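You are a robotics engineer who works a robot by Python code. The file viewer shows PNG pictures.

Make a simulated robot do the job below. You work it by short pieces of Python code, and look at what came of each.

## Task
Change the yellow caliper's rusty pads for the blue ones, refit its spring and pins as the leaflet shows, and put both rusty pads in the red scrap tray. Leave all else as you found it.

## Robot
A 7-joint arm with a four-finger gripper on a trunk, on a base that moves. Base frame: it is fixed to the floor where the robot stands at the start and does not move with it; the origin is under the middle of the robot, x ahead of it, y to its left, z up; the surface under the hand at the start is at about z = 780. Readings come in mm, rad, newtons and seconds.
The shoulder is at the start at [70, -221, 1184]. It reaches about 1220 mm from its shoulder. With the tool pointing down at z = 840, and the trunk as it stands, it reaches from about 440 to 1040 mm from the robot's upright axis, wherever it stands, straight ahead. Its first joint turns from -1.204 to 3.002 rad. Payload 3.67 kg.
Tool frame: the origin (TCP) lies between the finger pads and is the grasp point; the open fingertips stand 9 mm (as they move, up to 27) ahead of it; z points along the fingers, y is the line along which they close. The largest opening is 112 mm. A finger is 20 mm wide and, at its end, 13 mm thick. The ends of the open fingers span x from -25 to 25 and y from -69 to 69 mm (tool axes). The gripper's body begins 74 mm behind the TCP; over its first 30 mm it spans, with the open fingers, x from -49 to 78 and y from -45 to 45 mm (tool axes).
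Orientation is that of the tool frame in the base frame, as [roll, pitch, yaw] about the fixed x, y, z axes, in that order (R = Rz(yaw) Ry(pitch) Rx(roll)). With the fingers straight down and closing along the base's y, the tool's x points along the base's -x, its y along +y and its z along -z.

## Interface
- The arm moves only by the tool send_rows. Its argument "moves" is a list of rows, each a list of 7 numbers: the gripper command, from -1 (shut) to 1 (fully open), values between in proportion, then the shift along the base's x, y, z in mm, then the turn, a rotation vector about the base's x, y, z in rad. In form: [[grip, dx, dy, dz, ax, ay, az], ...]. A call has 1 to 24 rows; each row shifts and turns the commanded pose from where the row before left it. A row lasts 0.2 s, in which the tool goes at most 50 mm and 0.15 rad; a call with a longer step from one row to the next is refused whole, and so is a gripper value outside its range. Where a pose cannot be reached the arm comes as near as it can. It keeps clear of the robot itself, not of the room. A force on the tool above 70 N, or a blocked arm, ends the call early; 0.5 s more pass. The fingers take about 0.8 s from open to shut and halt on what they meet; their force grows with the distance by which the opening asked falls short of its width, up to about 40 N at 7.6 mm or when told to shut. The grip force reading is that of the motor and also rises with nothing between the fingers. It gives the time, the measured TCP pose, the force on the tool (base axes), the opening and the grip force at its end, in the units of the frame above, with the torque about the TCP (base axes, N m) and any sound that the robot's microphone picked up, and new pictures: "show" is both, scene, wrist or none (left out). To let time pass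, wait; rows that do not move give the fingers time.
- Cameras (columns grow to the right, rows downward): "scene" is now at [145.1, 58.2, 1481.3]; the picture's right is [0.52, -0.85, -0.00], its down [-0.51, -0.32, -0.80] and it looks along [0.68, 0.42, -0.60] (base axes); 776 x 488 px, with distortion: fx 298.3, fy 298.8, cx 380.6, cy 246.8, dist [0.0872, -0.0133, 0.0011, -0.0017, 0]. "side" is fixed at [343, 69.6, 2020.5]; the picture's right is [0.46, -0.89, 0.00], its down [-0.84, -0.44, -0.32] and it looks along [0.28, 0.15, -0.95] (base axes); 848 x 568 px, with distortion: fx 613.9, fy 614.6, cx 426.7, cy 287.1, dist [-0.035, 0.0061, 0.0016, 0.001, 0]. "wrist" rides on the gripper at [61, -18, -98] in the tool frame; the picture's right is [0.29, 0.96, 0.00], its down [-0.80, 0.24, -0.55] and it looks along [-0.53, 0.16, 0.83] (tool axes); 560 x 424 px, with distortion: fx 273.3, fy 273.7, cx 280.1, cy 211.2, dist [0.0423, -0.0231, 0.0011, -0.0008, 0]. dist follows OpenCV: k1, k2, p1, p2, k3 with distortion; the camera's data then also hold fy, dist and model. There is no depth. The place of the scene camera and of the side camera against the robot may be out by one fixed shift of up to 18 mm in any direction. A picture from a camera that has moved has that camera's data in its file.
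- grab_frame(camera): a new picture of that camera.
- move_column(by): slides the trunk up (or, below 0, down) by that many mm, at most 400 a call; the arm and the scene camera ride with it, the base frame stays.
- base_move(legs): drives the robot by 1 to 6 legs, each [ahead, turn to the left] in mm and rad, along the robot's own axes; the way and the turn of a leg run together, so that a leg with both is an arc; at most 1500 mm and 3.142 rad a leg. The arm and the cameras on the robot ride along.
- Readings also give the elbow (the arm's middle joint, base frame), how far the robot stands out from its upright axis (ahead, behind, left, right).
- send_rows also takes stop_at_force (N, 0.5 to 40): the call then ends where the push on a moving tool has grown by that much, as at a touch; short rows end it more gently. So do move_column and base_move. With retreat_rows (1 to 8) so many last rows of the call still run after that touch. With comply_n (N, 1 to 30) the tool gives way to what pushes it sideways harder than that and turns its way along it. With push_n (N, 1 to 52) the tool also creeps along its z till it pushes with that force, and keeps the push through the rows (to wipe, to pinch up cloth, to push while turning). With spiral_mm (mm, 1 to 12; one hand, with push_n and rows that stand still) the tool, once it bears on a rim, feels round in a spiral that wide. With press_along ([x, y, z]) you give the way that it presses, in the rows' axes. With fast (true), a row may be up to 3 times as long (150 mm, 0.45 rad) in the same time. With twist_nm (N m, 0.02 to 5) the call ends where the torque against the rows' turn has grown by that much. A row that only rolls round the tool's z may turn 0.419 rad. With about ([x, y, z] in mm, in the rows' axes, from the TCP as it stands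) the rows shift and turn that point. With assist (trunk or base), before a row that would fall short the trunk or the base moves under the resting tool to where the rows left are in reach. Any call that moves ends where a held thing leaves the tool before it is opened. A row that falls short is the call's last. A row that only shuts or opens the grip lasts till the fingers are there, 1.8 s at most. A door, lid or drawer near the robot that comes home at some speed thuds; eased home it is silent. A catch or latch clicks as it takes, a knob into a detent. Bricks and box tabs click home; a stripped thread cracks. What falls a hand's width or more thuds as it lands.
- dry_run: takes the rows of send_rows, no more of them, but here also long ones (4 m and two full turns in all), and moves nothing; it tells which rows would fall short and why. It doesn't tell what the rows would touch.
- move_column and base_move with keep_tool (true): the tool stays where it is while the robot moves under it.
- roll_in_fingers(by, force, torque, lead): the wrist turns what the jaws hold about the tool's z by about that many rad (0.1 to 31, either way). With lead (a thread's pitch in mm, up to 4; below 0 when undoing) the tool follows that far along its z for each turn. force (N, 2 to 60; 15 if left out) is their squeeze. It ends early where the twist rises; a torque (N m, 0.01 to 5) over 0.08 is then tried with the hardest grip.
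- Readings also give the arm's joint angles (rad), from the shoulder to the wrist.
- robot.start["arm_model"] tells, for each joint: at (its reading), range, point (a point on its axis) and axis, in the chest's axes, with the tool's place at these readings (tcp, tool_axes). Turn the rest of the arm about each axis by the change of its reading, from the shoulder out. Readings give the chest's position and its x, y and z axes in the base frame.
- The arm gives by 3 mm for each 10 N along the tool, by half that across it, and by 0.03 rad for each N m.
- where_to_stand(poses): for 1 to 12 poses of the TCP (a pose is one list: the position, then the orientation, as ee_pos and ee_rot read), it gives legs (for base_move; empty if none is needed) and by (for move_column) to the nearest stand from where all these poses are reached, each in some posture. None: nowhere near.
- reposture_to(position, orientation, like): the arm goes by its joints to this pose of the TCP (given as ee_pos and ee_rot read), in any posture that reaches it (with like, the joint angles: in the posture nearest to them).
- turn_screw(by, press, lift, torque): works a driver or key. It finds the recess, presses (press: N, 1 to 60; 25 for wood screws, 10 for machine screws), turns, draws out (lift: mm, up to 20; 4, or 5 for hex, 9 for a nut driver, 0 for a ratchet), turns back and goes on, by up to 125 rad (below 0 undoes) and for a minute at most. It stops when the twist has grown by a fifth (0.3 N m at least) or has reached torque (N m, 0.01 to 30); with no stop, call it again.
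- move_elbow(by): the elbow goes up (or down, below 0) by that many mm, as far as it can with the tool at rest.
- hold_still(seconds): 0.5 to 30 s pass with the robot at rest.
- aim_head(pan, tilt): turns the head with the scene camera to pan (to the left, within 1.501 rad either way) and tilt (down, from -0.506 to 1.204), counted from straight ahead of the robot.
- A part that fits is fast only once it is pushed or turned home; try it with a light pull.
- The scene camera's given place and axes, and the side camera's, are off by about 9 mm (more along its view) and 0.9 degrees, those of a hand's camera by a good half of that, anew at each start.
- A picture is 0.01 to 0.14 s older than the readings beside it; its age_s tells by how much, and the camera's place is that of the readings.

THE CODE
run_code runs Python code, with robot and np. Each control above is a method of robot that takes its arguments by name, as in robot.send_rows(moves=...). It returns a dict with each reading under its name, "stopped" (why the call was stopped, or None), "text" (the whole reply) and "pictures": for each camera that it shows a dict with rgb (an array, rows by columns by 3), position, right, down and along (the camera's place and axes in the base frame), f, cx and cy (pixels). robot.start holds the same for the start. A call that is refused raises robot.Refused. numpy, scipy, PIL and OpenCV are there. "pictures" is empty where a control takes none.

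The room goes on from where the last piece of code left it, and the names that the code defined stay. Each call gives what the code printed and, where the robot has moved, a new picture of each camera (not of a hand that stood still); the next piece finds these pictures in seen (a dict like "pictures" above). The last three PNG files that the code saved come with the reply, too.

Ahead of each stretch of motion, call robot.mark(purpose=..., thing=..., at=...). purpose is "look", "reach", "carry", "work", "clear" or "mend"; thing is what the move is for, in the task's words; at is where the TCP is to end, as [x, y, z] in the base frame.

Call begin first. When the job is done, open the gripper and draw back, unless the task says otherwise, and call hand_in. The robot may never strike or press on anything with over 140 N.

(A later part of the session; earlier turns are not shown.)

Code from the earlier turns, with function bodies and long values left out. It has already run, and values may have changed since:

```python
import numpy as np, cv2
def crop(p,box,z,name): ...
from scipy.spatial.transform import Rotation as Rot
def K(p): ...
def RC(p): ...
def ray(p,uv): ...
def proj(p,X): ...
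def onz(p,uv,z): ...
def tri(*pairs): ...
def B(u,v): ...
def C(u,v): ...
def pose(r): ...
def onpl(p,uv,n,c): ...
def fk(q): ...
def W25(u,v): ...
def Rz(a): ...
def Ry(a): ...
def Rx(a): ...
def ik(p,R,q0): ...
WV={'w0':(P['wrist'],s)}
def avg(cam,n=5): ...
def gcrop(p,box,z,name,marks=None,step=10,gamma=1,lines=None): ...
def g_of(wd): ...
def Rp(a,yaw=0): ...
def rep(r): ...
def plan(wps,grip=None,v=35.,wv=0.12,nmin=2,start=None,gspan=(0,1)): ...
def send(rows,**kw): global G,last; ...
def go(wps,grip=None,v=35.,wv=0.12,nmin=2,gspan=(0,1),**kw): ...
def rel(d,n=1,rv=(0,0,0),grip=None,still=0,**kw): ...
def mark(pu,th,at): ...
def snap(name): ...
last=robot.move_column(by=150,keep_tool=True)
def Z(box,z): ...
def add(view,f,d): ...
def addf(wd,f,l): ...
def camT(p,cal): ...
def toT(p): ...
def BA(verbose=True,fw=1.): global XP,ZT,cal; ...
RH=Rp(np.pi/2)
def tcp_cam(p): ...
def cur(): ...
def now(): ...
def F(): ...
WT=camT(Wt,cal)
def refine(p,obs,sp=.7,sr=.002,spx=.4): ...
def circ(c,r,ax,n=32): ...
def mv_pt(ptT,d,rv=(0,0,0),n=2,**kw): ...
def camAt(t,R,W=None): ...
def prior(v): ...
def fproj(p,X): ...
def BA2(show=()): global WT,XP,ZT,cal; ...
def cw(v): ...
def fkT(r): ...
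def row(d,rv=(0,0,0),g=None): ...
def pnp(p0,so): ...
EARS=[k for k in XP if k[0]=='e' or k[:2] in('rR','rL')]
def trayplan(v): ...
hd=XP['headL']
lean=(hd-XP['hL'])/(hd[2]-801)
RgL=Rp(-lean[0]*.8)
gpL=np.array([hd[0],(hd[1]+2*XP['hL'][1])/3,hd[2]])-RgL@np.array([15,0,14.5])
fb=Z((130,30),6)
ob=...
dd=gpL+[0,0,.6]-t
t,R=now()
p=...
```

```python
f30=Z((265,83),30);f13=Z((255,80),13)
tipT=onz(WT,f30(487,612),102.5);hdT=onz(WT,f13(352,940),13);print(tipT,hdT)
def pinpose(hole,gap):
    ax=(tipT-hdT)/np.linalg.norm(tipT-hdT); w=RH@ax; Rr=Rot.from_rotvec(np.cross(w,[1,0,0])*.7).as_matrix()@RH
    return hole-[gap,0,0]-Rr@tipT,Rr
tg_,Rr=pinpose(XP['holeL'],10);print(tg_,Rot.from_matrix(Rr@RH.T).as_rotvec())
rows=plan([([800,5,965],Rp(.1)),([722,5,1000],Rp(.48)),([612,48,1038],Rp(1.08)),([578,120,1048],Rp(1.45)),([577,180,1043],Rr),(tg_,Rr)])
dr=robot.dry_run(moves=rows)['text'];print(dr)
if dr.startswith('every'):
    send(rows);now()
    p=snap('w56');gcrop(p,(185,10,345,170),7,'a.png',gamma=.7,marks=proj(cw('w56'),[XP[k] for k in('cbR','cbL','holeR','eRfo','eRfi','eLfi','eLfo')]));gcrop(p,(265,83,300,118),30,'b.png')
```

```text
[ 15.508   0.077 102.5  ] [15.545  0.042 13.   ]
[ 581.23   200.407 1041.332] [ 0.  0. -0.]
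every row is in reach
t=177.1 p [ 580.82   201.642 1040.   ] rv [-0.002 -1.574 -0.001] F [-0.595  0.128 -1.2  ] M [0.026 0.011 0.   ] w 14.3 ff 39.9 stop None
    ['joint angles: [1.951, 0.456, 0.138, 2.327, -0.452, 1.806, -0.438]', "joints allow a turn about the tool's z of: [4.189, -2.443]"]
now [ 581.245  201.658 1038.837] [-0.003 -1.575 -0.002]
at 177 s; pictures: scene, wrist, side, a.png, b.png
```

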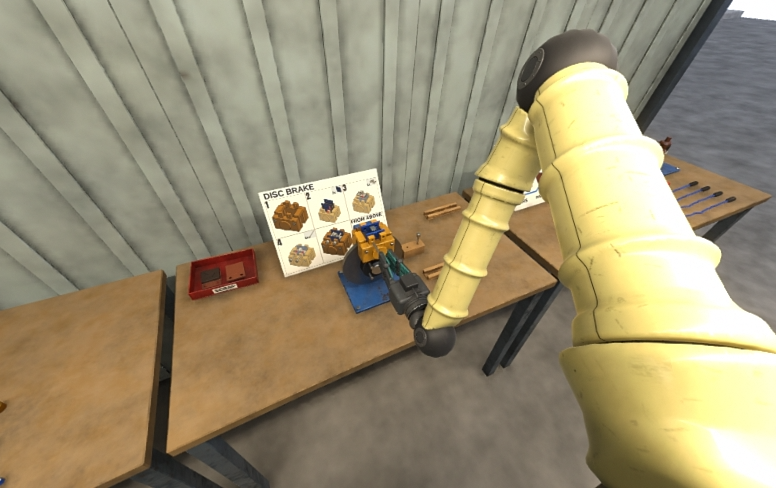

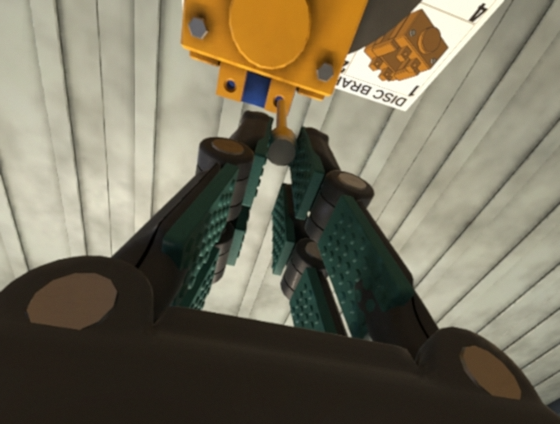

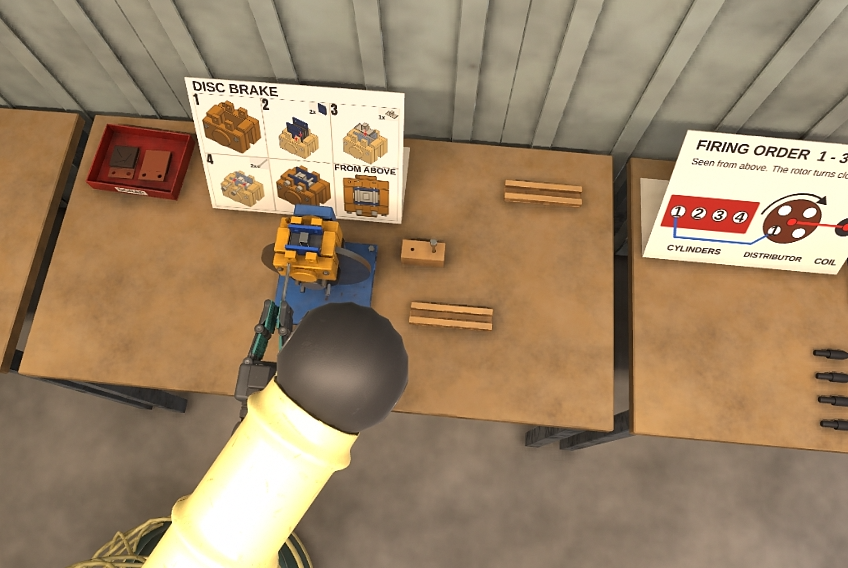

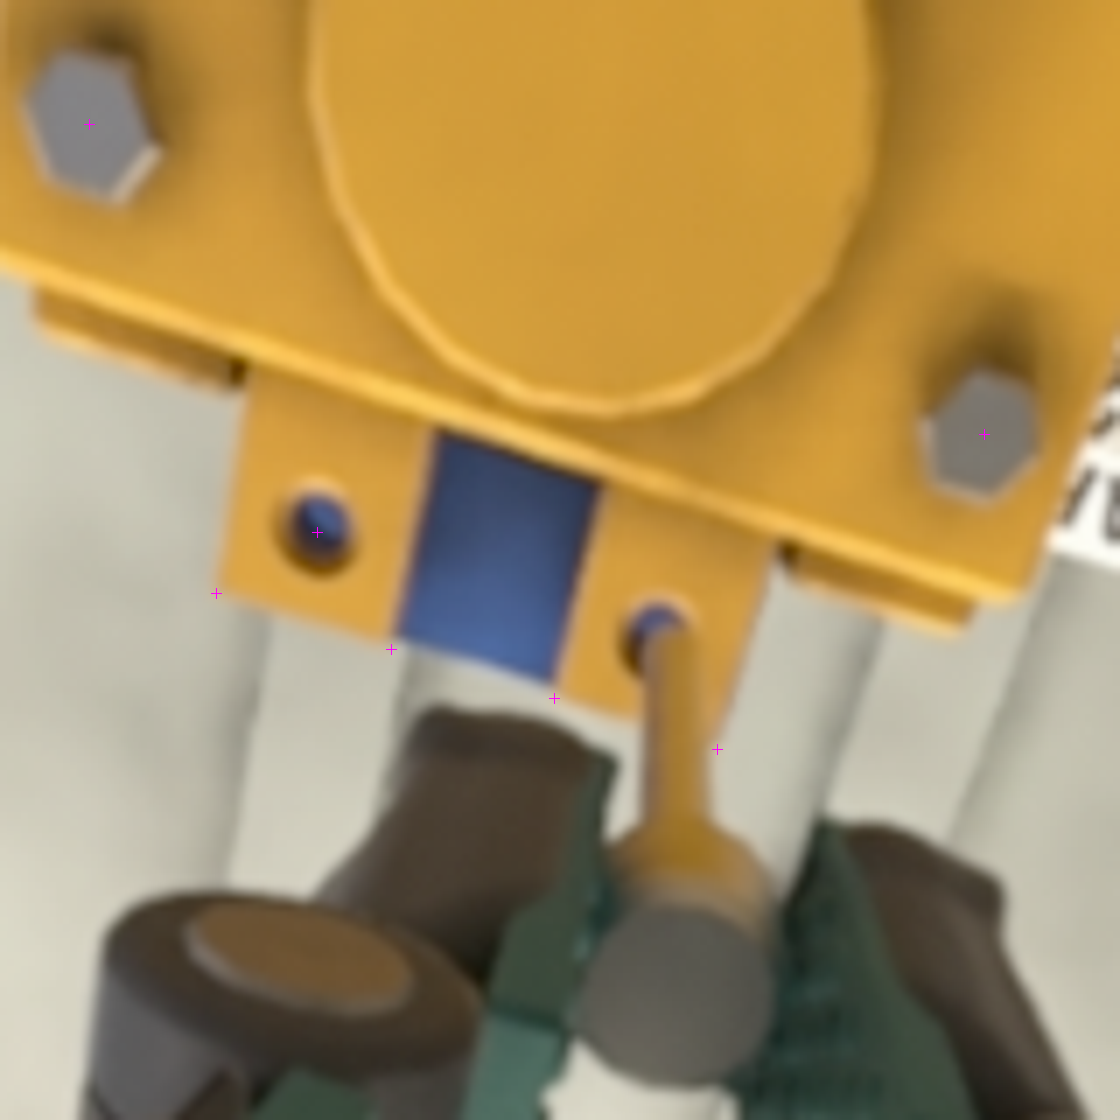

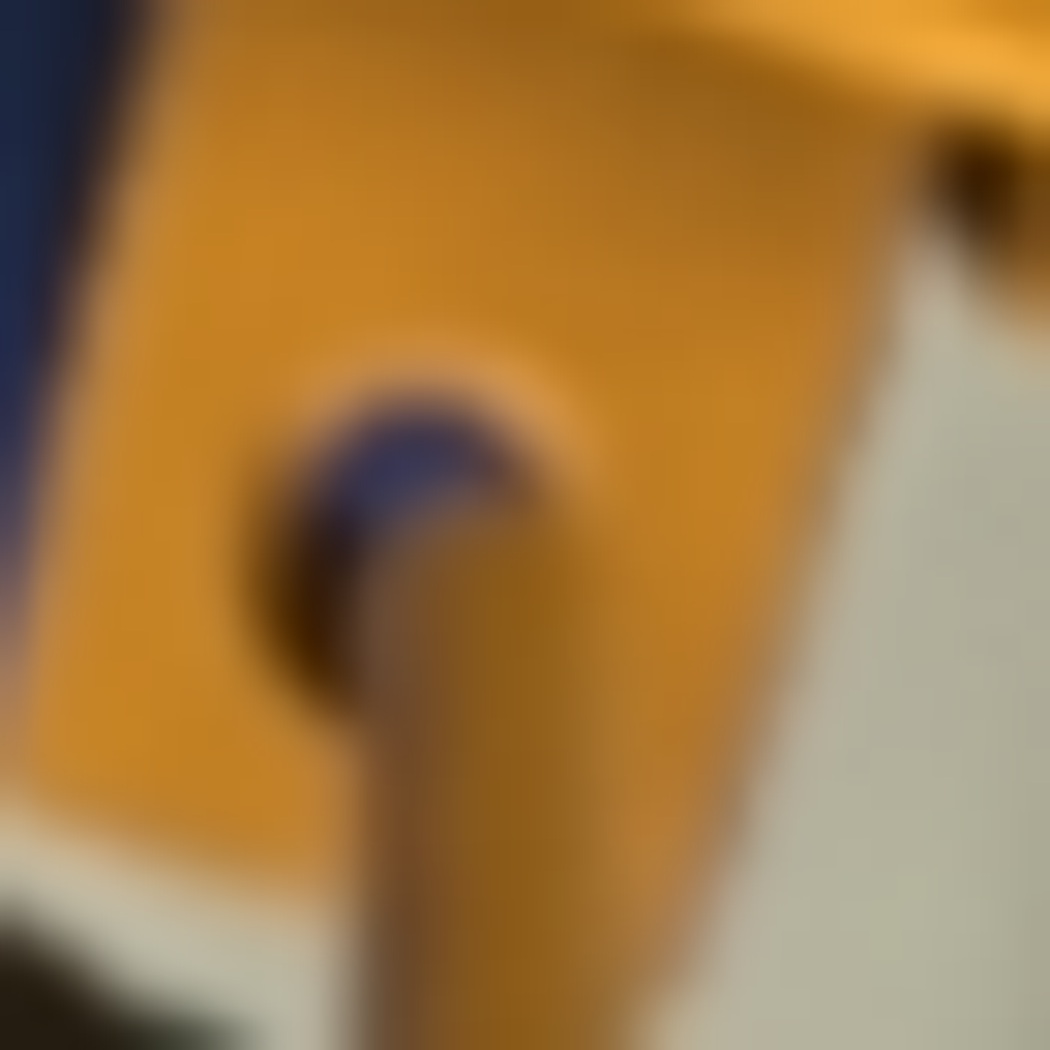

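```python
fp=Z((185,10),7)
ob=dict(cbR=(87,122),cbL=(985,434),holeR=(315,528),holeL=(660,638),eRfo=(216,592),eRfi=(391,647),eLfi=(552,695),eLfo=(716,748))
q,t,R=refine(p,[(k,fp(*v)) for k,v in ob.items()],sp=1.2,sr=.002);add('w56',fp,ob)
tip=t+R@tipT;print(tip,t+R@hdT);dd=XP['holeL']-tip;print(dd)
rel([7,dd[1],dd[2]],2,stop_at_force=3);now()
p=snap('w57');gcrop(p,(185,10,345,170),7,'a.png',gamma=.7,marks=proj(cw('w57'),[XP[k] for k in('cbR','cbL','holeR','eRfo','eRfi','eLfi','eLfo')]));gcrop(p,(265,83,300,118),30,'b.png')
```

```text
refine [-0.216  1.565  0.408  0.001  0.     0.   ] res [ 0.  -0.1 -0.2 -0.3  0.2  0.2 -0.   0.4 -0.2 -0.2 -0.1  0.   0.2  0.2  0.  -0.1] tcp [ 581.056  201.935 1039.311]
[ 683.648  201.569 1024.426] [ 594.15   201.9   1023.846]
[10.078 -1.113  1.368]
t=178.0 p [ 588.239  198.919 1041.   ] rv [-0.001 -1.574 -0.   ] F [ 0.631 -0.035 -0.2  ] M [-0.026 -0.011  0.   ] w 14.3 ff 40.1 stop None
    ['joint angles: [1.962, 0.456, 0.138, 2.316, -0.447, 1.787, -0.431]', "joints allow a turn about the tool's z of: [4.189, -2.443]"]
now [ 587.749  199.883 1040.879] [-0.003 -1.573 -0.001]
at 178 s; pictures: scene, wrist, side, a.png, b.png
```

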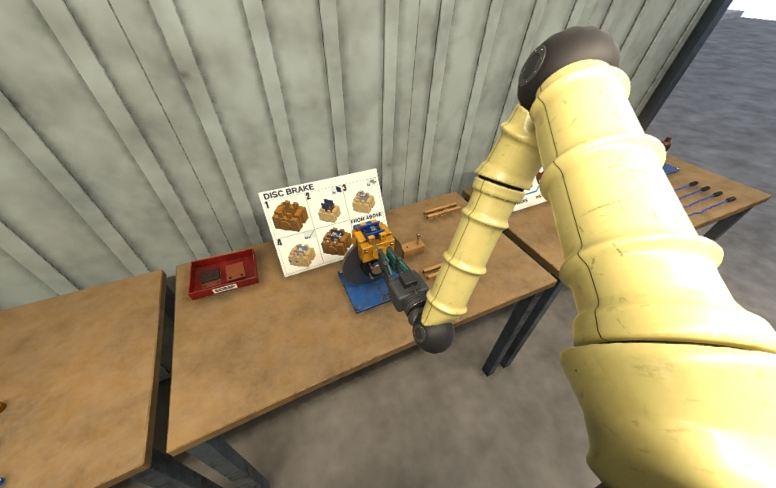

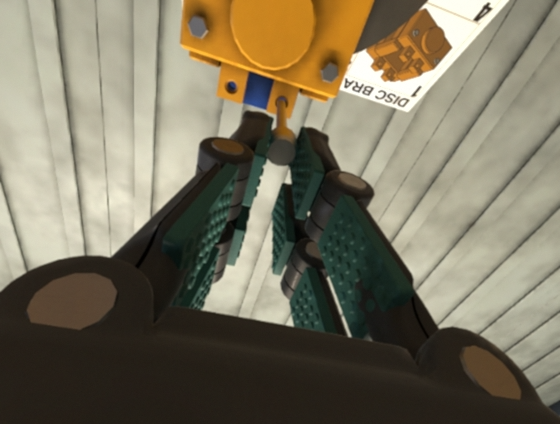

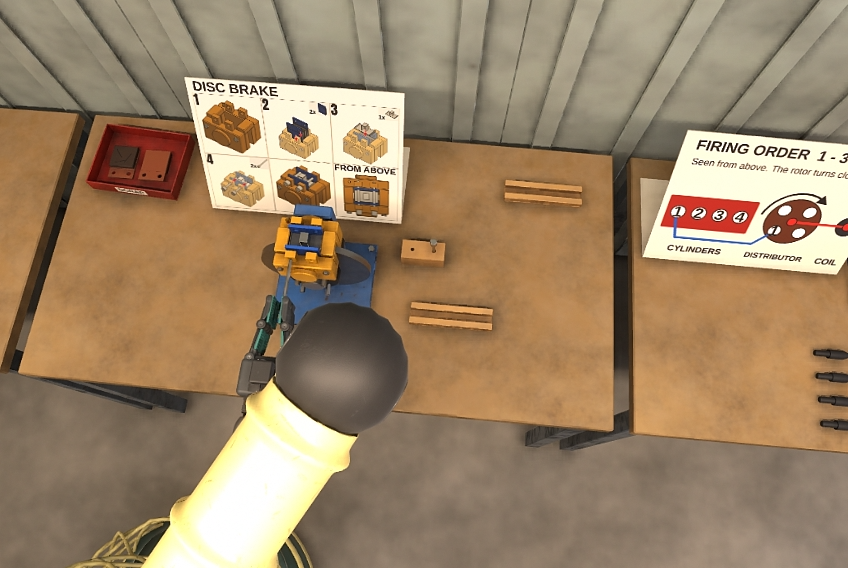

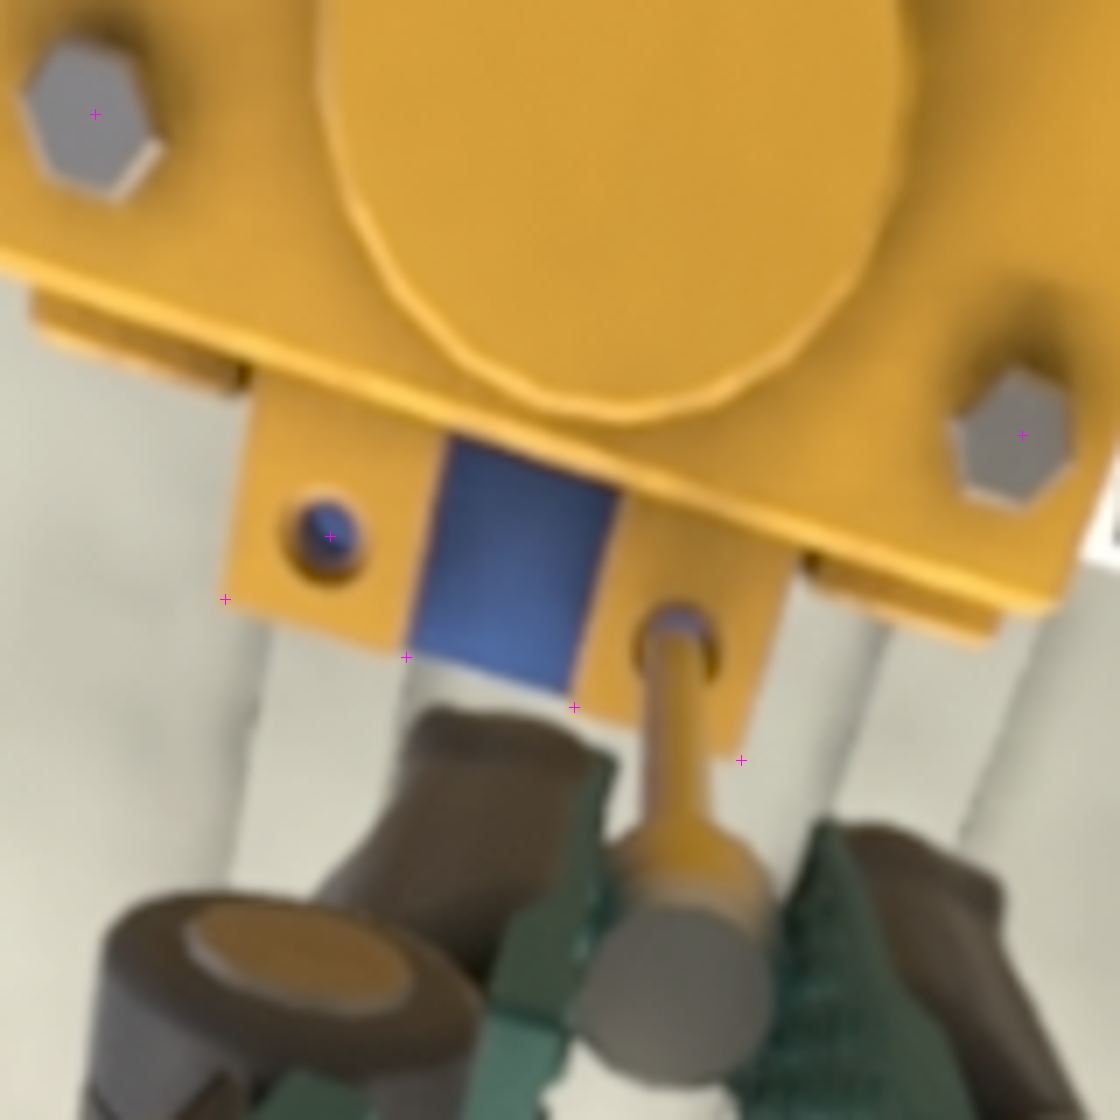

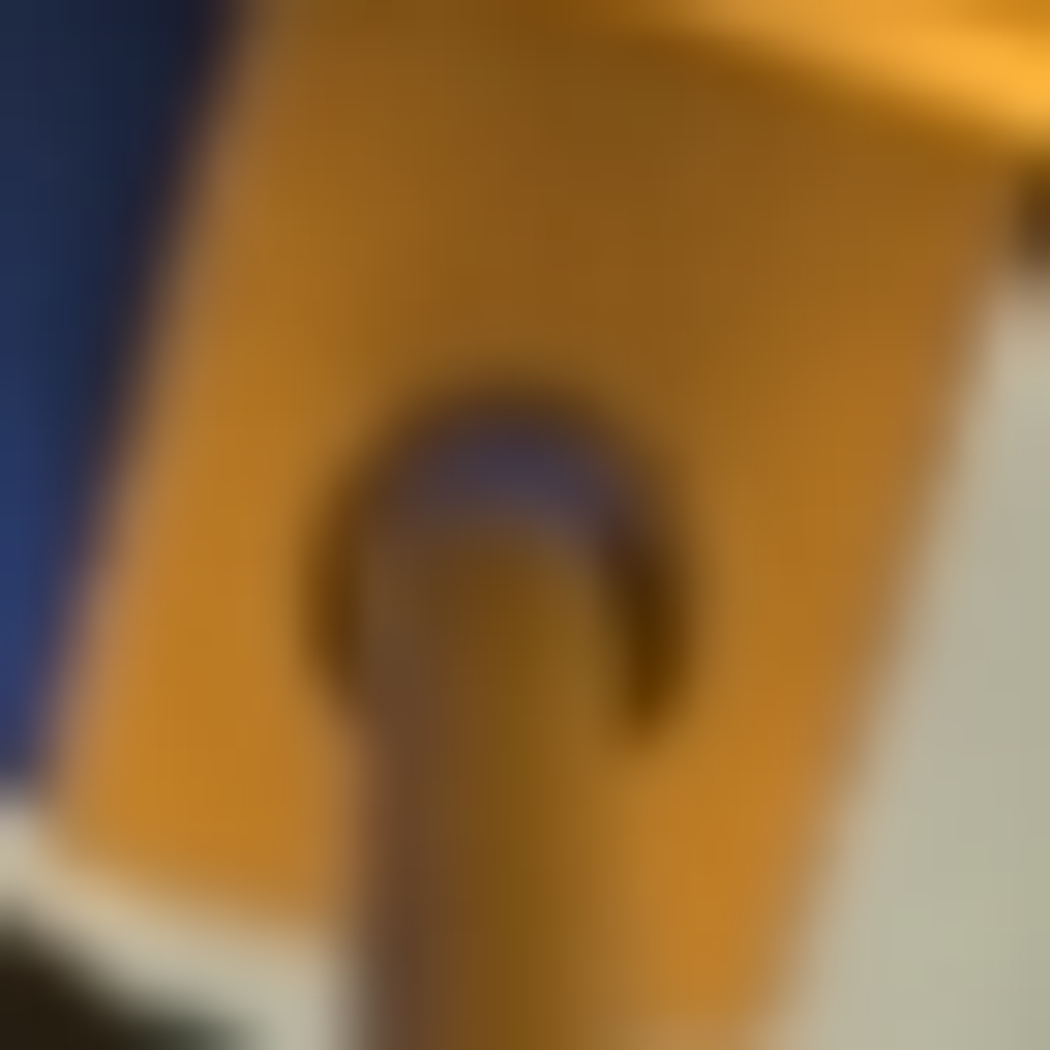

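```python
mark('work','left pin',[667,200.4,1041])
send([row([2,.3,0])]+[row([2.5,0,0])]*3+[row([4,0,0])]*5,stop_at_force=6);now()
p=snap('w58');gcrop(p,(185,10,345,170),7,'a.png',gamma=.7,marks=proj(cw('w58'),[XP[k] for k in('cbR','cbL','holeR','eRfo','eRfi','eLfi','eLfo')]))
gcrop(avg('side'),(255,200,355,300),10,'b.png',gamma=.8)
```

```text
t=180.3 p [ 618.002  199.934 1041.3  ] rv [ 0.002 -1.577  0.001] F [-0.709  0.926  0.   ] M [ 0.039 -0.037  0.1  ] w 14.3 ff 39.9 stop None
    ['joint angles: [1.972, 0.447, 0.155, 2.262, -0.426, 1.728, -0.414]', "joints allow a turn about the tool's z of: [4.189, -2.269]"]
now [ 618.187  200.278 1040.365] [ 0.001 -1.576  0.001]
at 180 s; pictures: scene, wrist, side, a.png, b.png
```

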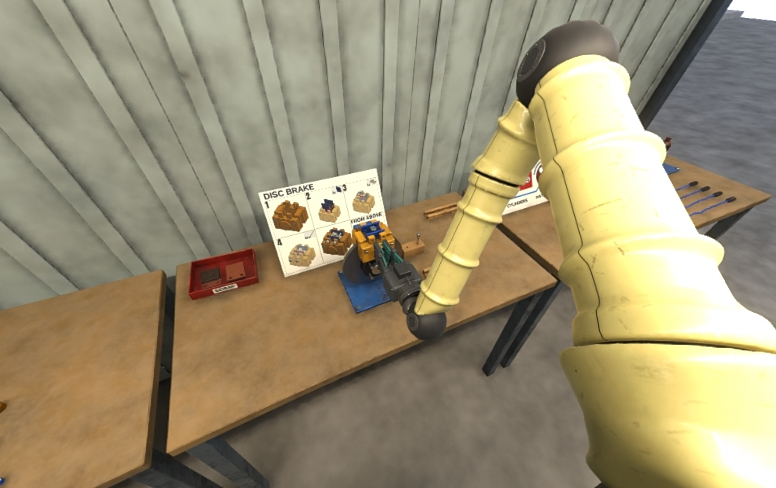

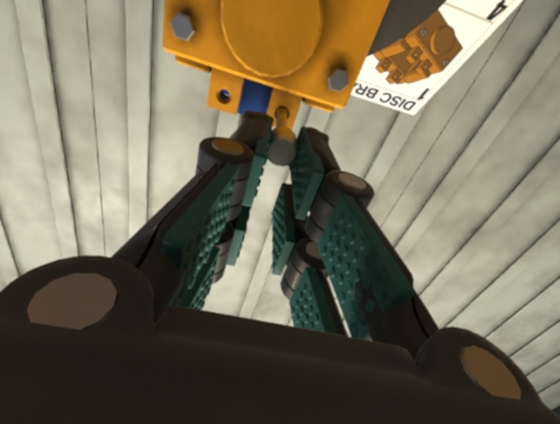

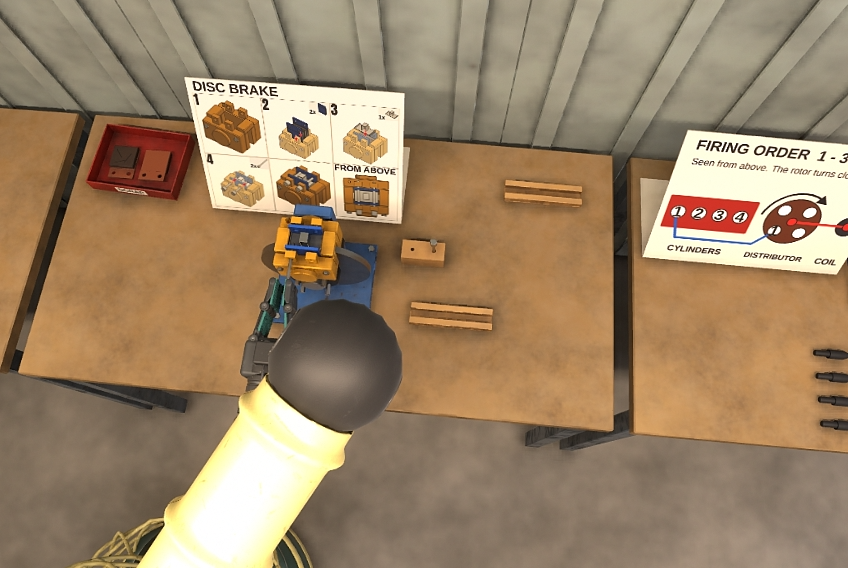

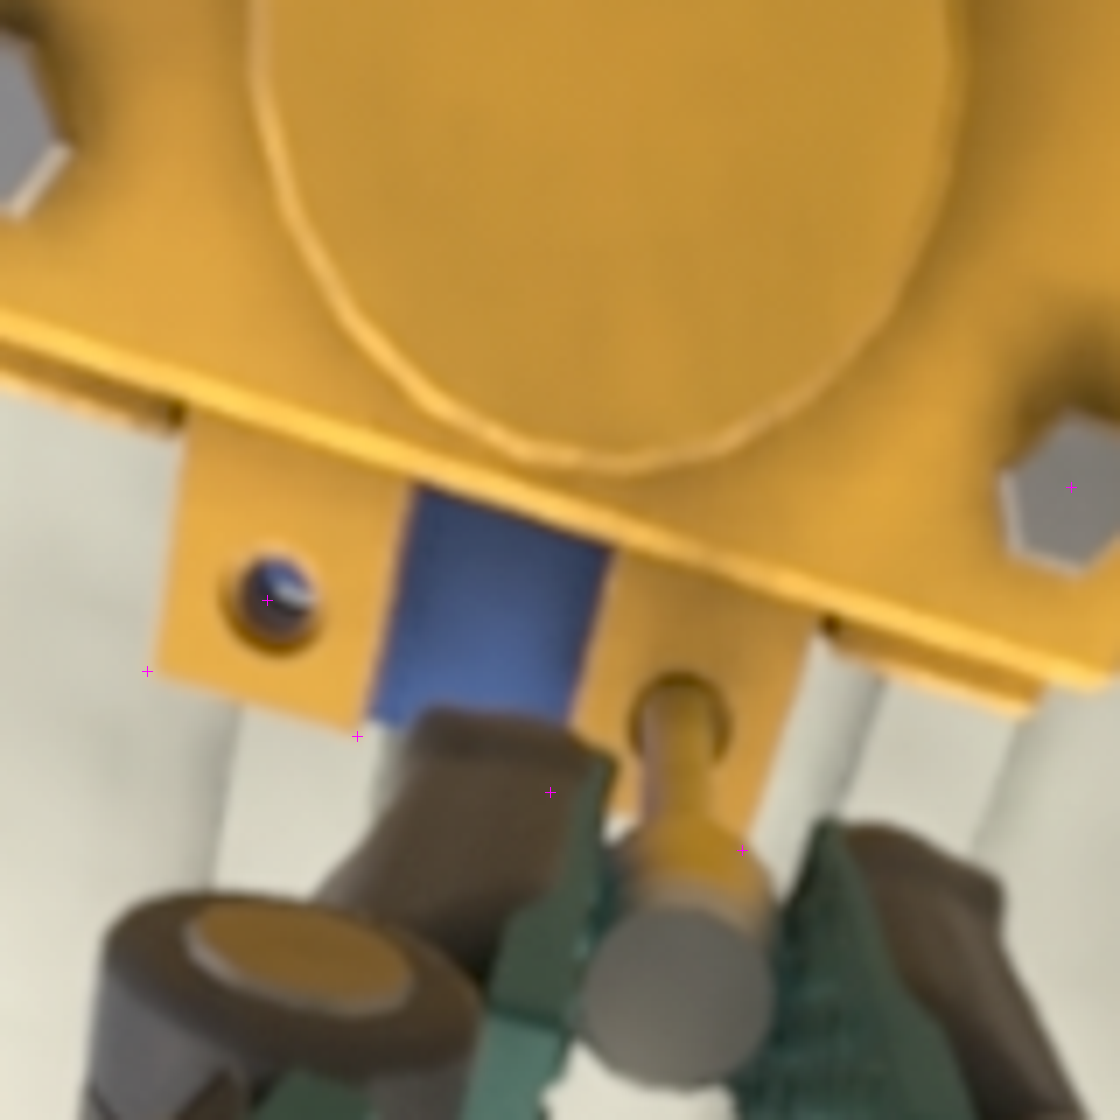

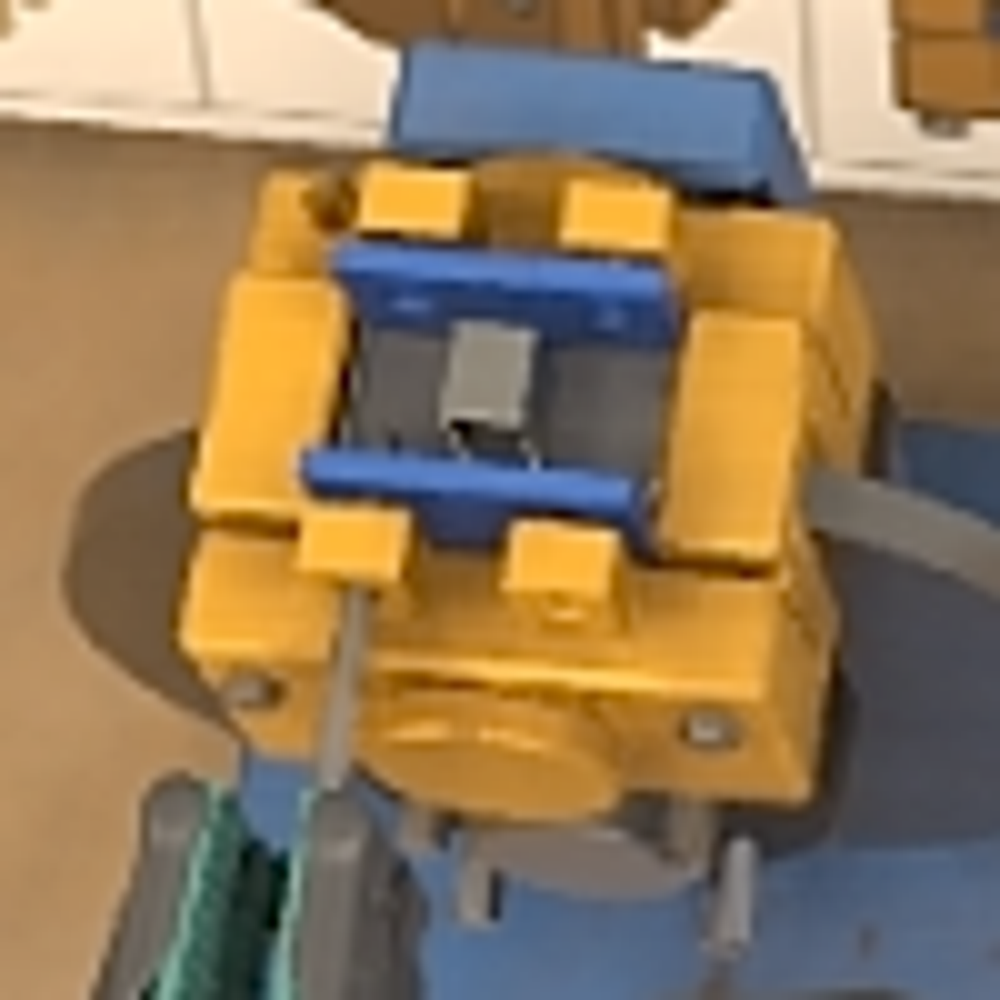

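```python
rel([24,.4,0],6,stop_at_force=16);now()
if not last['stopped']:
    f_=F();c=np.clip(np.where(abs(f_[1:])>1.5,f_[1:]*.12,0),-.6,.6)
    rel([18,c[0],c[1]],6,stop_at_force=max(6,15+f_[0]));now()
p=snap('w59');gcrop(p,(150,0,400,200),5,'a.png',gamma=.7,marks=proj(cw('w59'),[XP[k] for k in('cbR','cbL','holeR','eRfo','eRfi')]))
gcrop(avg('side'),(255,200,355,300),10,'b.png',gamma=.8)
```

```text
t=182.0 p [ 638.464  200.544 1041.4  ] rv [-0.006 -1.572 -0.002] F [-8.543  0.156 -0.9  ] M [-0.008  0.089  0.   ] w 14.3 ff 39.8 stop None
    ['joint angles: [1.976, 0.447, 0.176, 2.225, -0.405, 1.681, -0.414]', "joints allow a turn about the tool's z of: [4.189, -2.269]"]
now [ 638.787  200.706 1041.031] [-0.005 -1.571 -0.003]
t=183.5 p [ 656.867  200.571 1040.3  ] rv [-0.003 -1.57  -0.004] F [-7.969  0.789  0.4  ] M [0.005 0.095 0.04 ] w 14.3 ff 39.9 stop None
    ['joint angles: [1.979, 0.44, 0.185, 2.19, -0.393, 1.646, -0.403]', "joints allow a turn about the tool's z of: [4.189, -2.269]"]
now [ 656.988  200.314 1039.426] [-0.001 -1.57  -0.004]
at 184 s; pictures: scene, wrist, side, a.png, b.png
```

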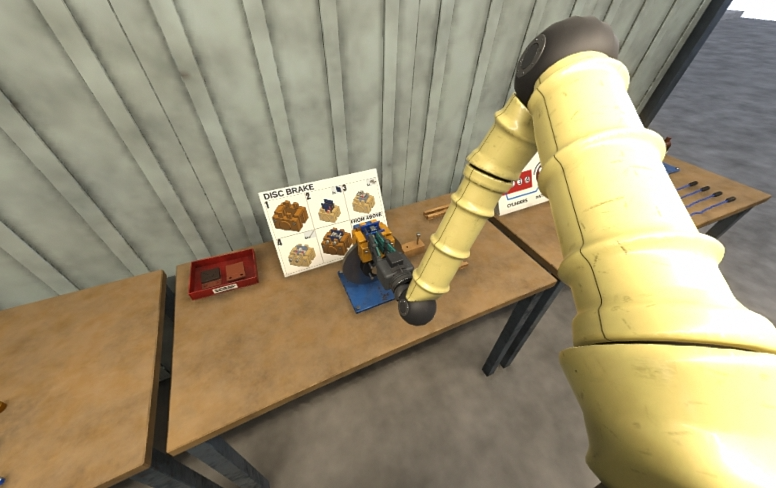

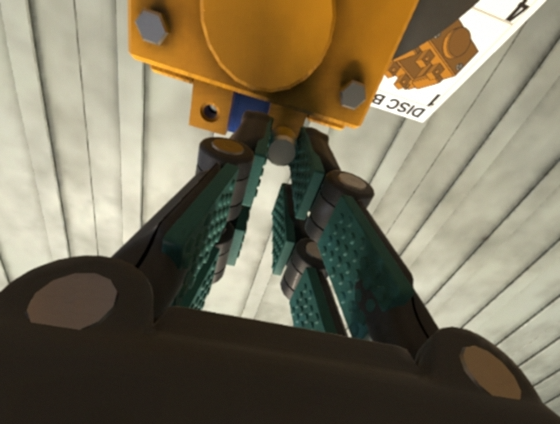

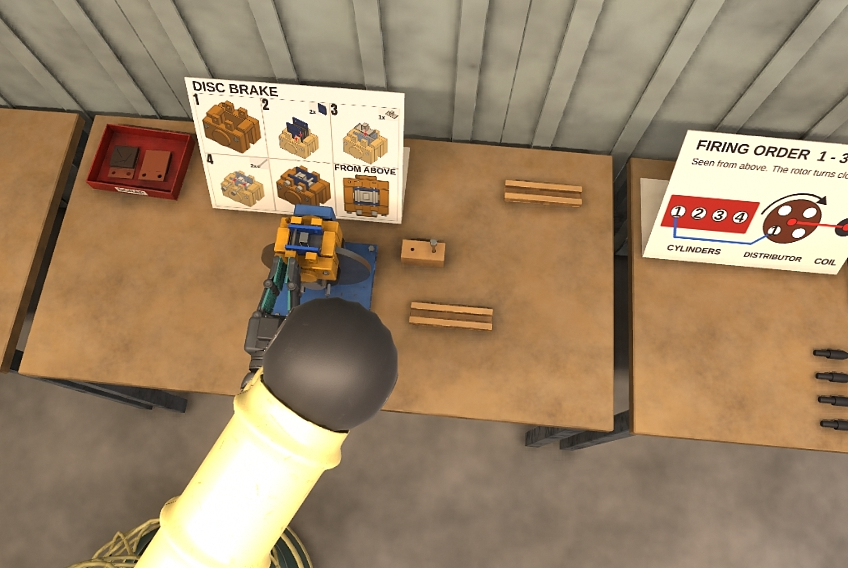

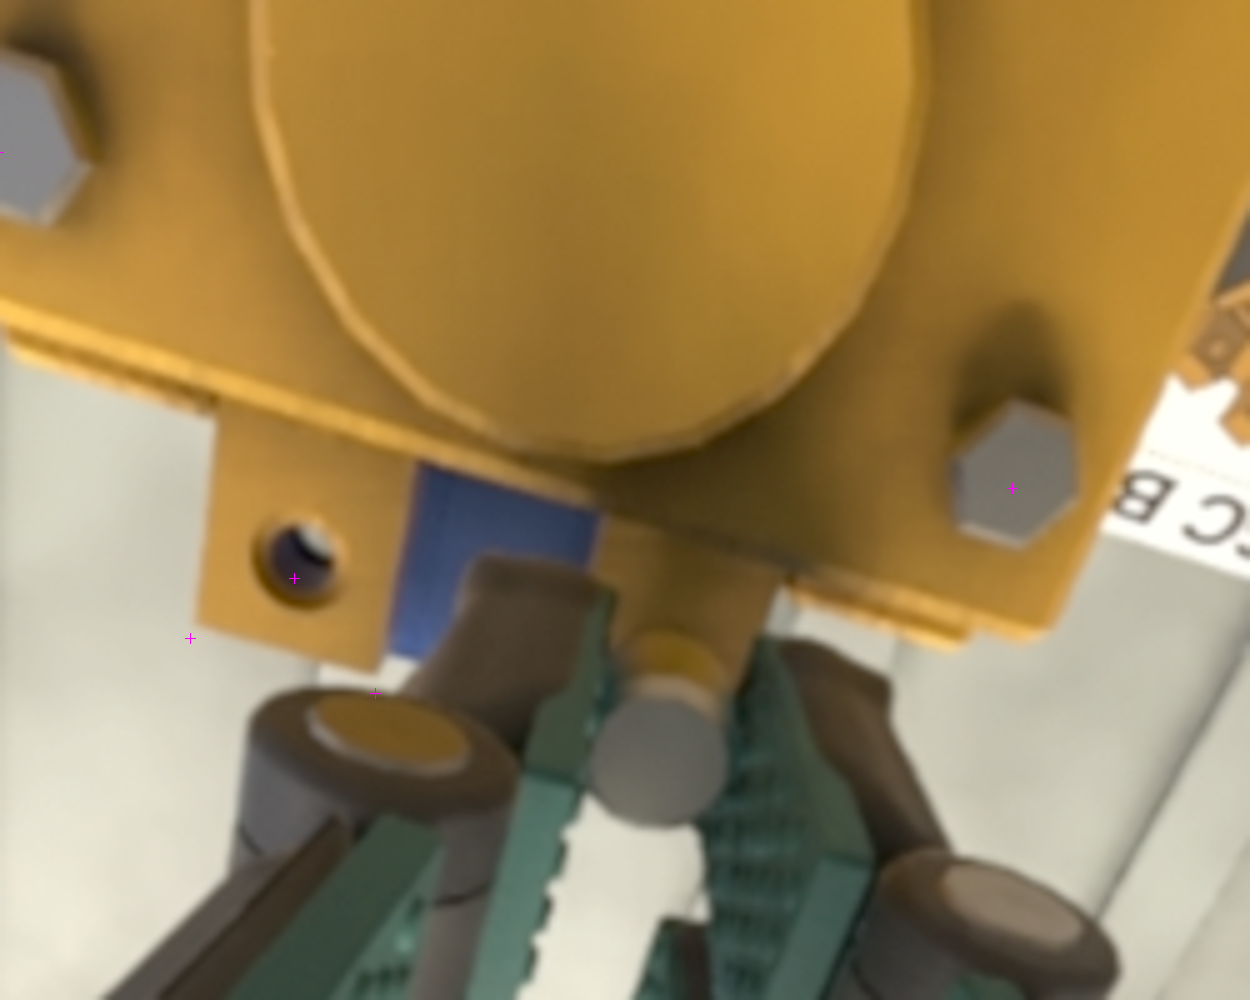

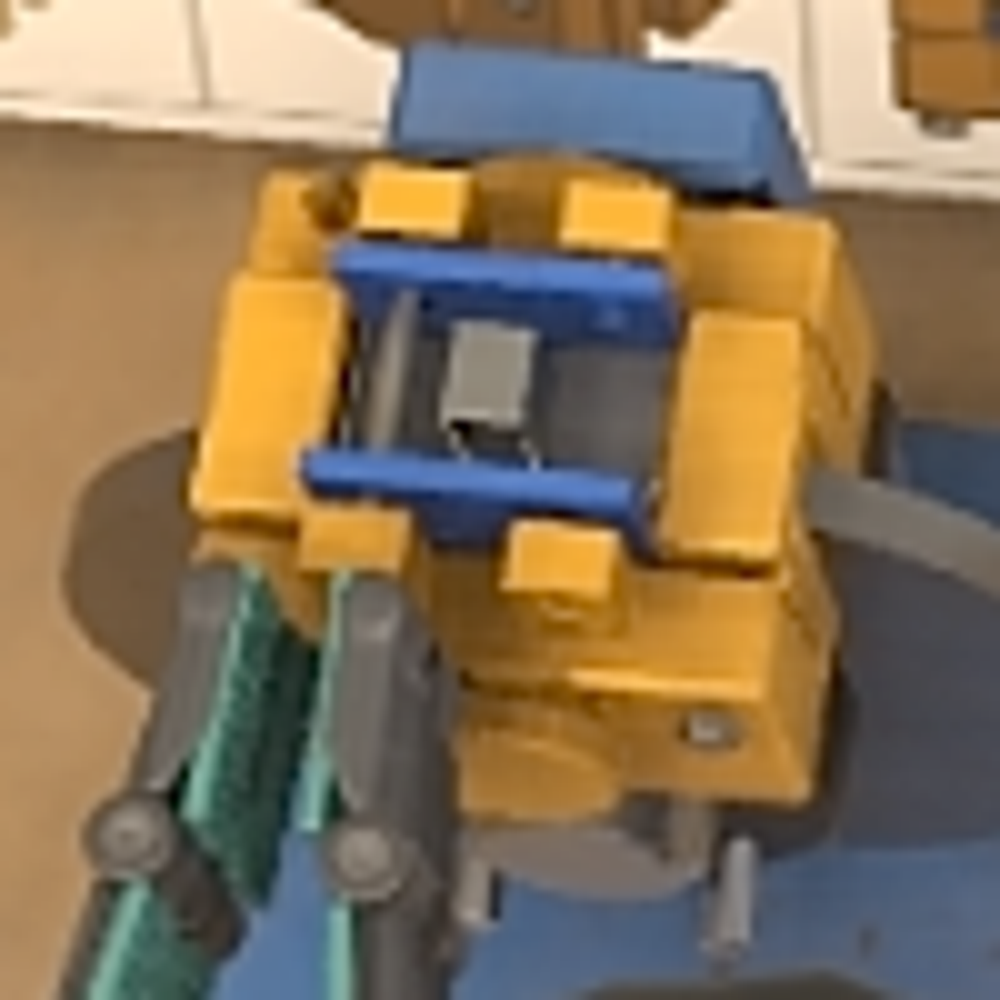

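```python
rel([16,0,0],8,stop_at_force=13);now()
p=snap('w60');gcrop(p,(120,0,400,200),5,'a.png',gamma=.6,marks=proj(cw('w60'),[XP[k] for k in('cbR','cbL','holeR','eRfo','eRfi','pinL')]))
```

```text
t=185.8 p [ 665.672  199.451 1040.5  ] rv [-0.001 -1.57  -0.001] F [-5.538  1.225 -0.8  ] M [ 0.015  0.037 -0.02 ] w 14.3 ff 40.1 stop stopped in row 8: the force on the tool changed by as much as was asked; the commanded pose now lies on the row's line, as far along as the tool got
    ['joint angles: [1.981, 0.436, 0.19, 2.171, -0.387, 1.625, -0.396]', "joints allow a turn about the tool's z of: [4.189, -2.269]", 'heard: snap', "stopped in row 8: the force on the tool changed by as much as was asked; the commanded pose now lies on the row's line, as far along as the tool got"]
now [ 666.326  199.928 1040.542] [-0.001 -1.57  -0.001]
at 186 s; pictures: scene, wrist, side, a.png
```

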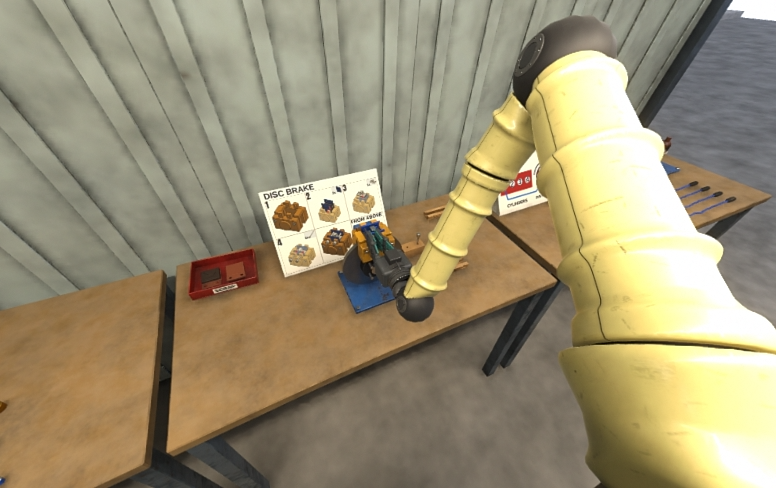

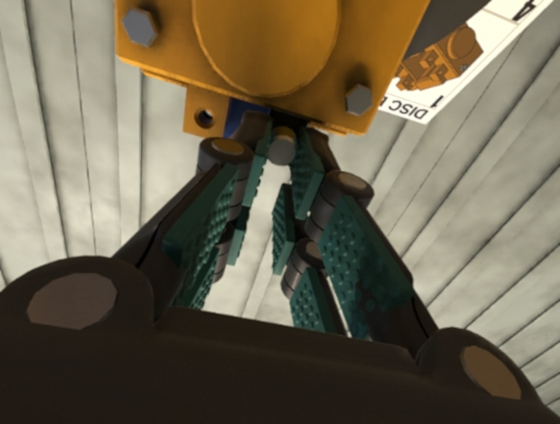

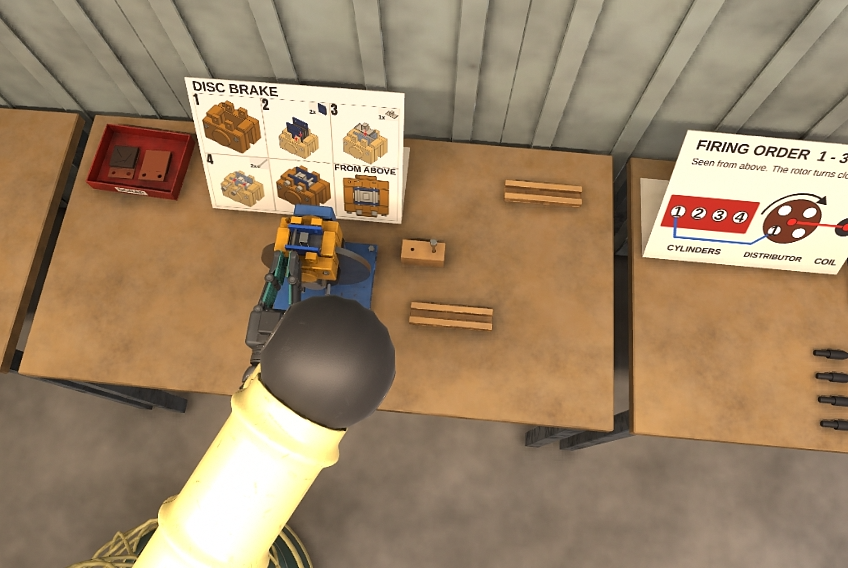

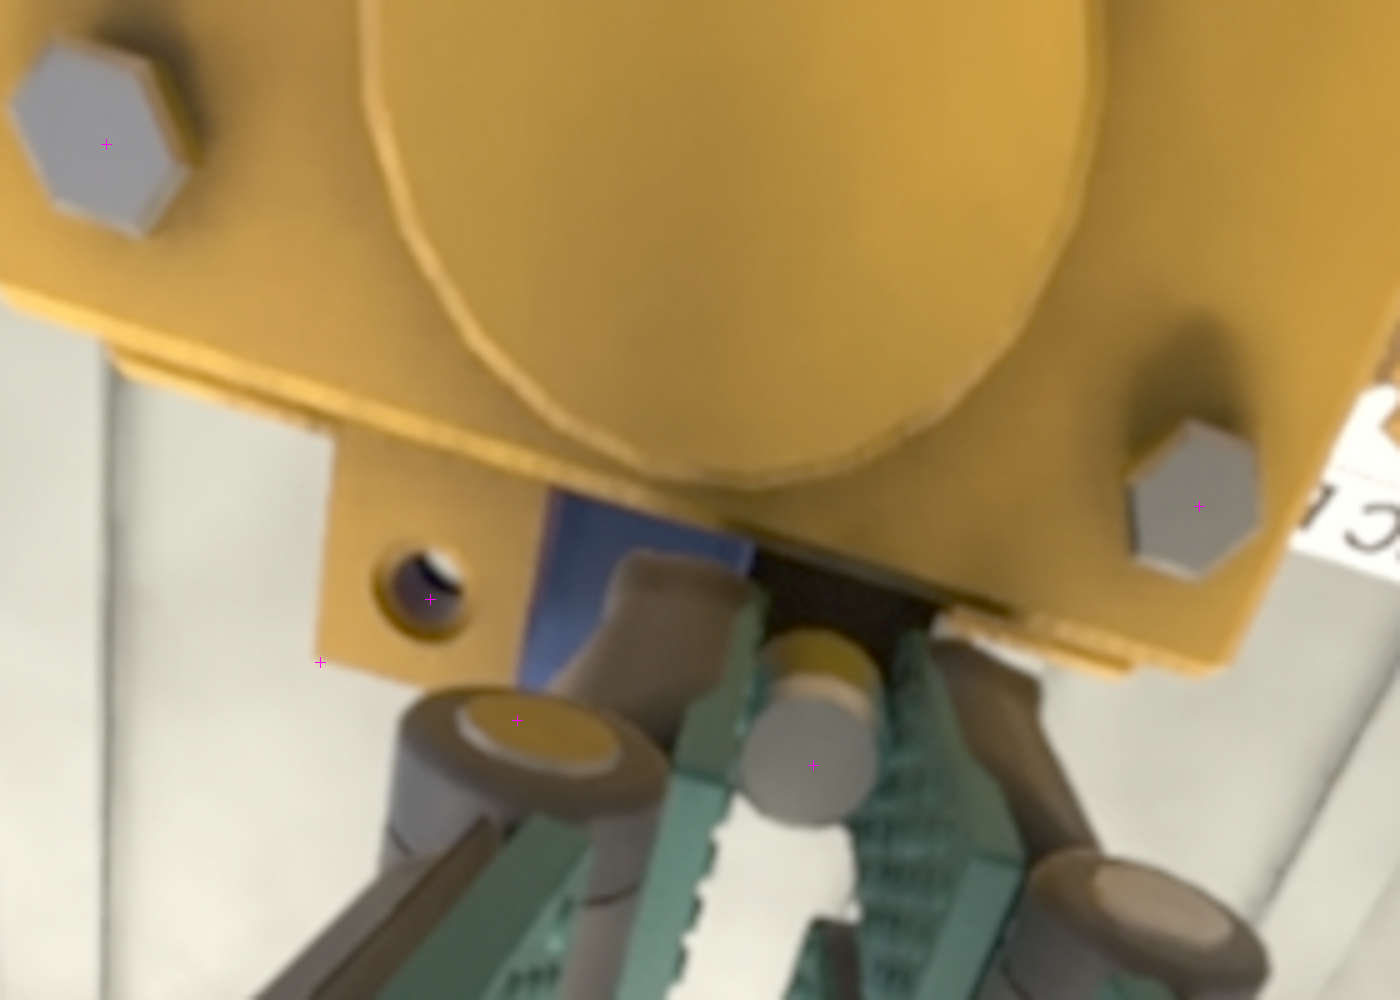

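```python
fq=Z((120,0),5)
q,t,R=refine(p,[(k,fq(*v)) for k,v in dict(cbR=(99,138),cbL=(1196,501),holeR=(424,592),eRfo=(311,659)).items()],sp=1.2,sr=.002)
print('head',t+R@hdT,'orig',XP['pinL'],proj(q,XP['pinL']),fq(810,761))
rel([-2.7,0,0],1,still=2);now()
p=snap('w61');gcrop(p,(120,0,400,200),5,'a.png',gamma=.6)
```

```text
refine [-0.182  0.6   -0.594  0.    -0.     0.   ] res [-0.3 -0.3 -0.2  0.   0.1  0.6  0.6 -0.1] tcp [ 666.142  200.315 1040.805]
head [ 679.121  200.326 1025.243] orig [ 680.12   200.23  1025.629] [[281.094 151.691]] (281.5, 151.7)
t=186.5 p [ 665.672  199.451 1040.5  ] rv [ 0.001 -1.568 -0.   ] F [ 1.375 -0.329 -0.3  ] M [0.007 0.019 0.   ] w 14.3 ff 39.9 stop None
    ['mean force: [1.52, 0.41, -0.07]', 'joint angles: [1.981, 0.436, 0.188, 2.175, -0.387, 1.627, -0.396]', "joints allow a turn about the tool's z of: [4.189, -2.269]"]
now [ 666.329  199.921 1040.539] [-0.    -1.569 -0.001]
at 187 s; pictures: scene, wrist, side, a.png
```

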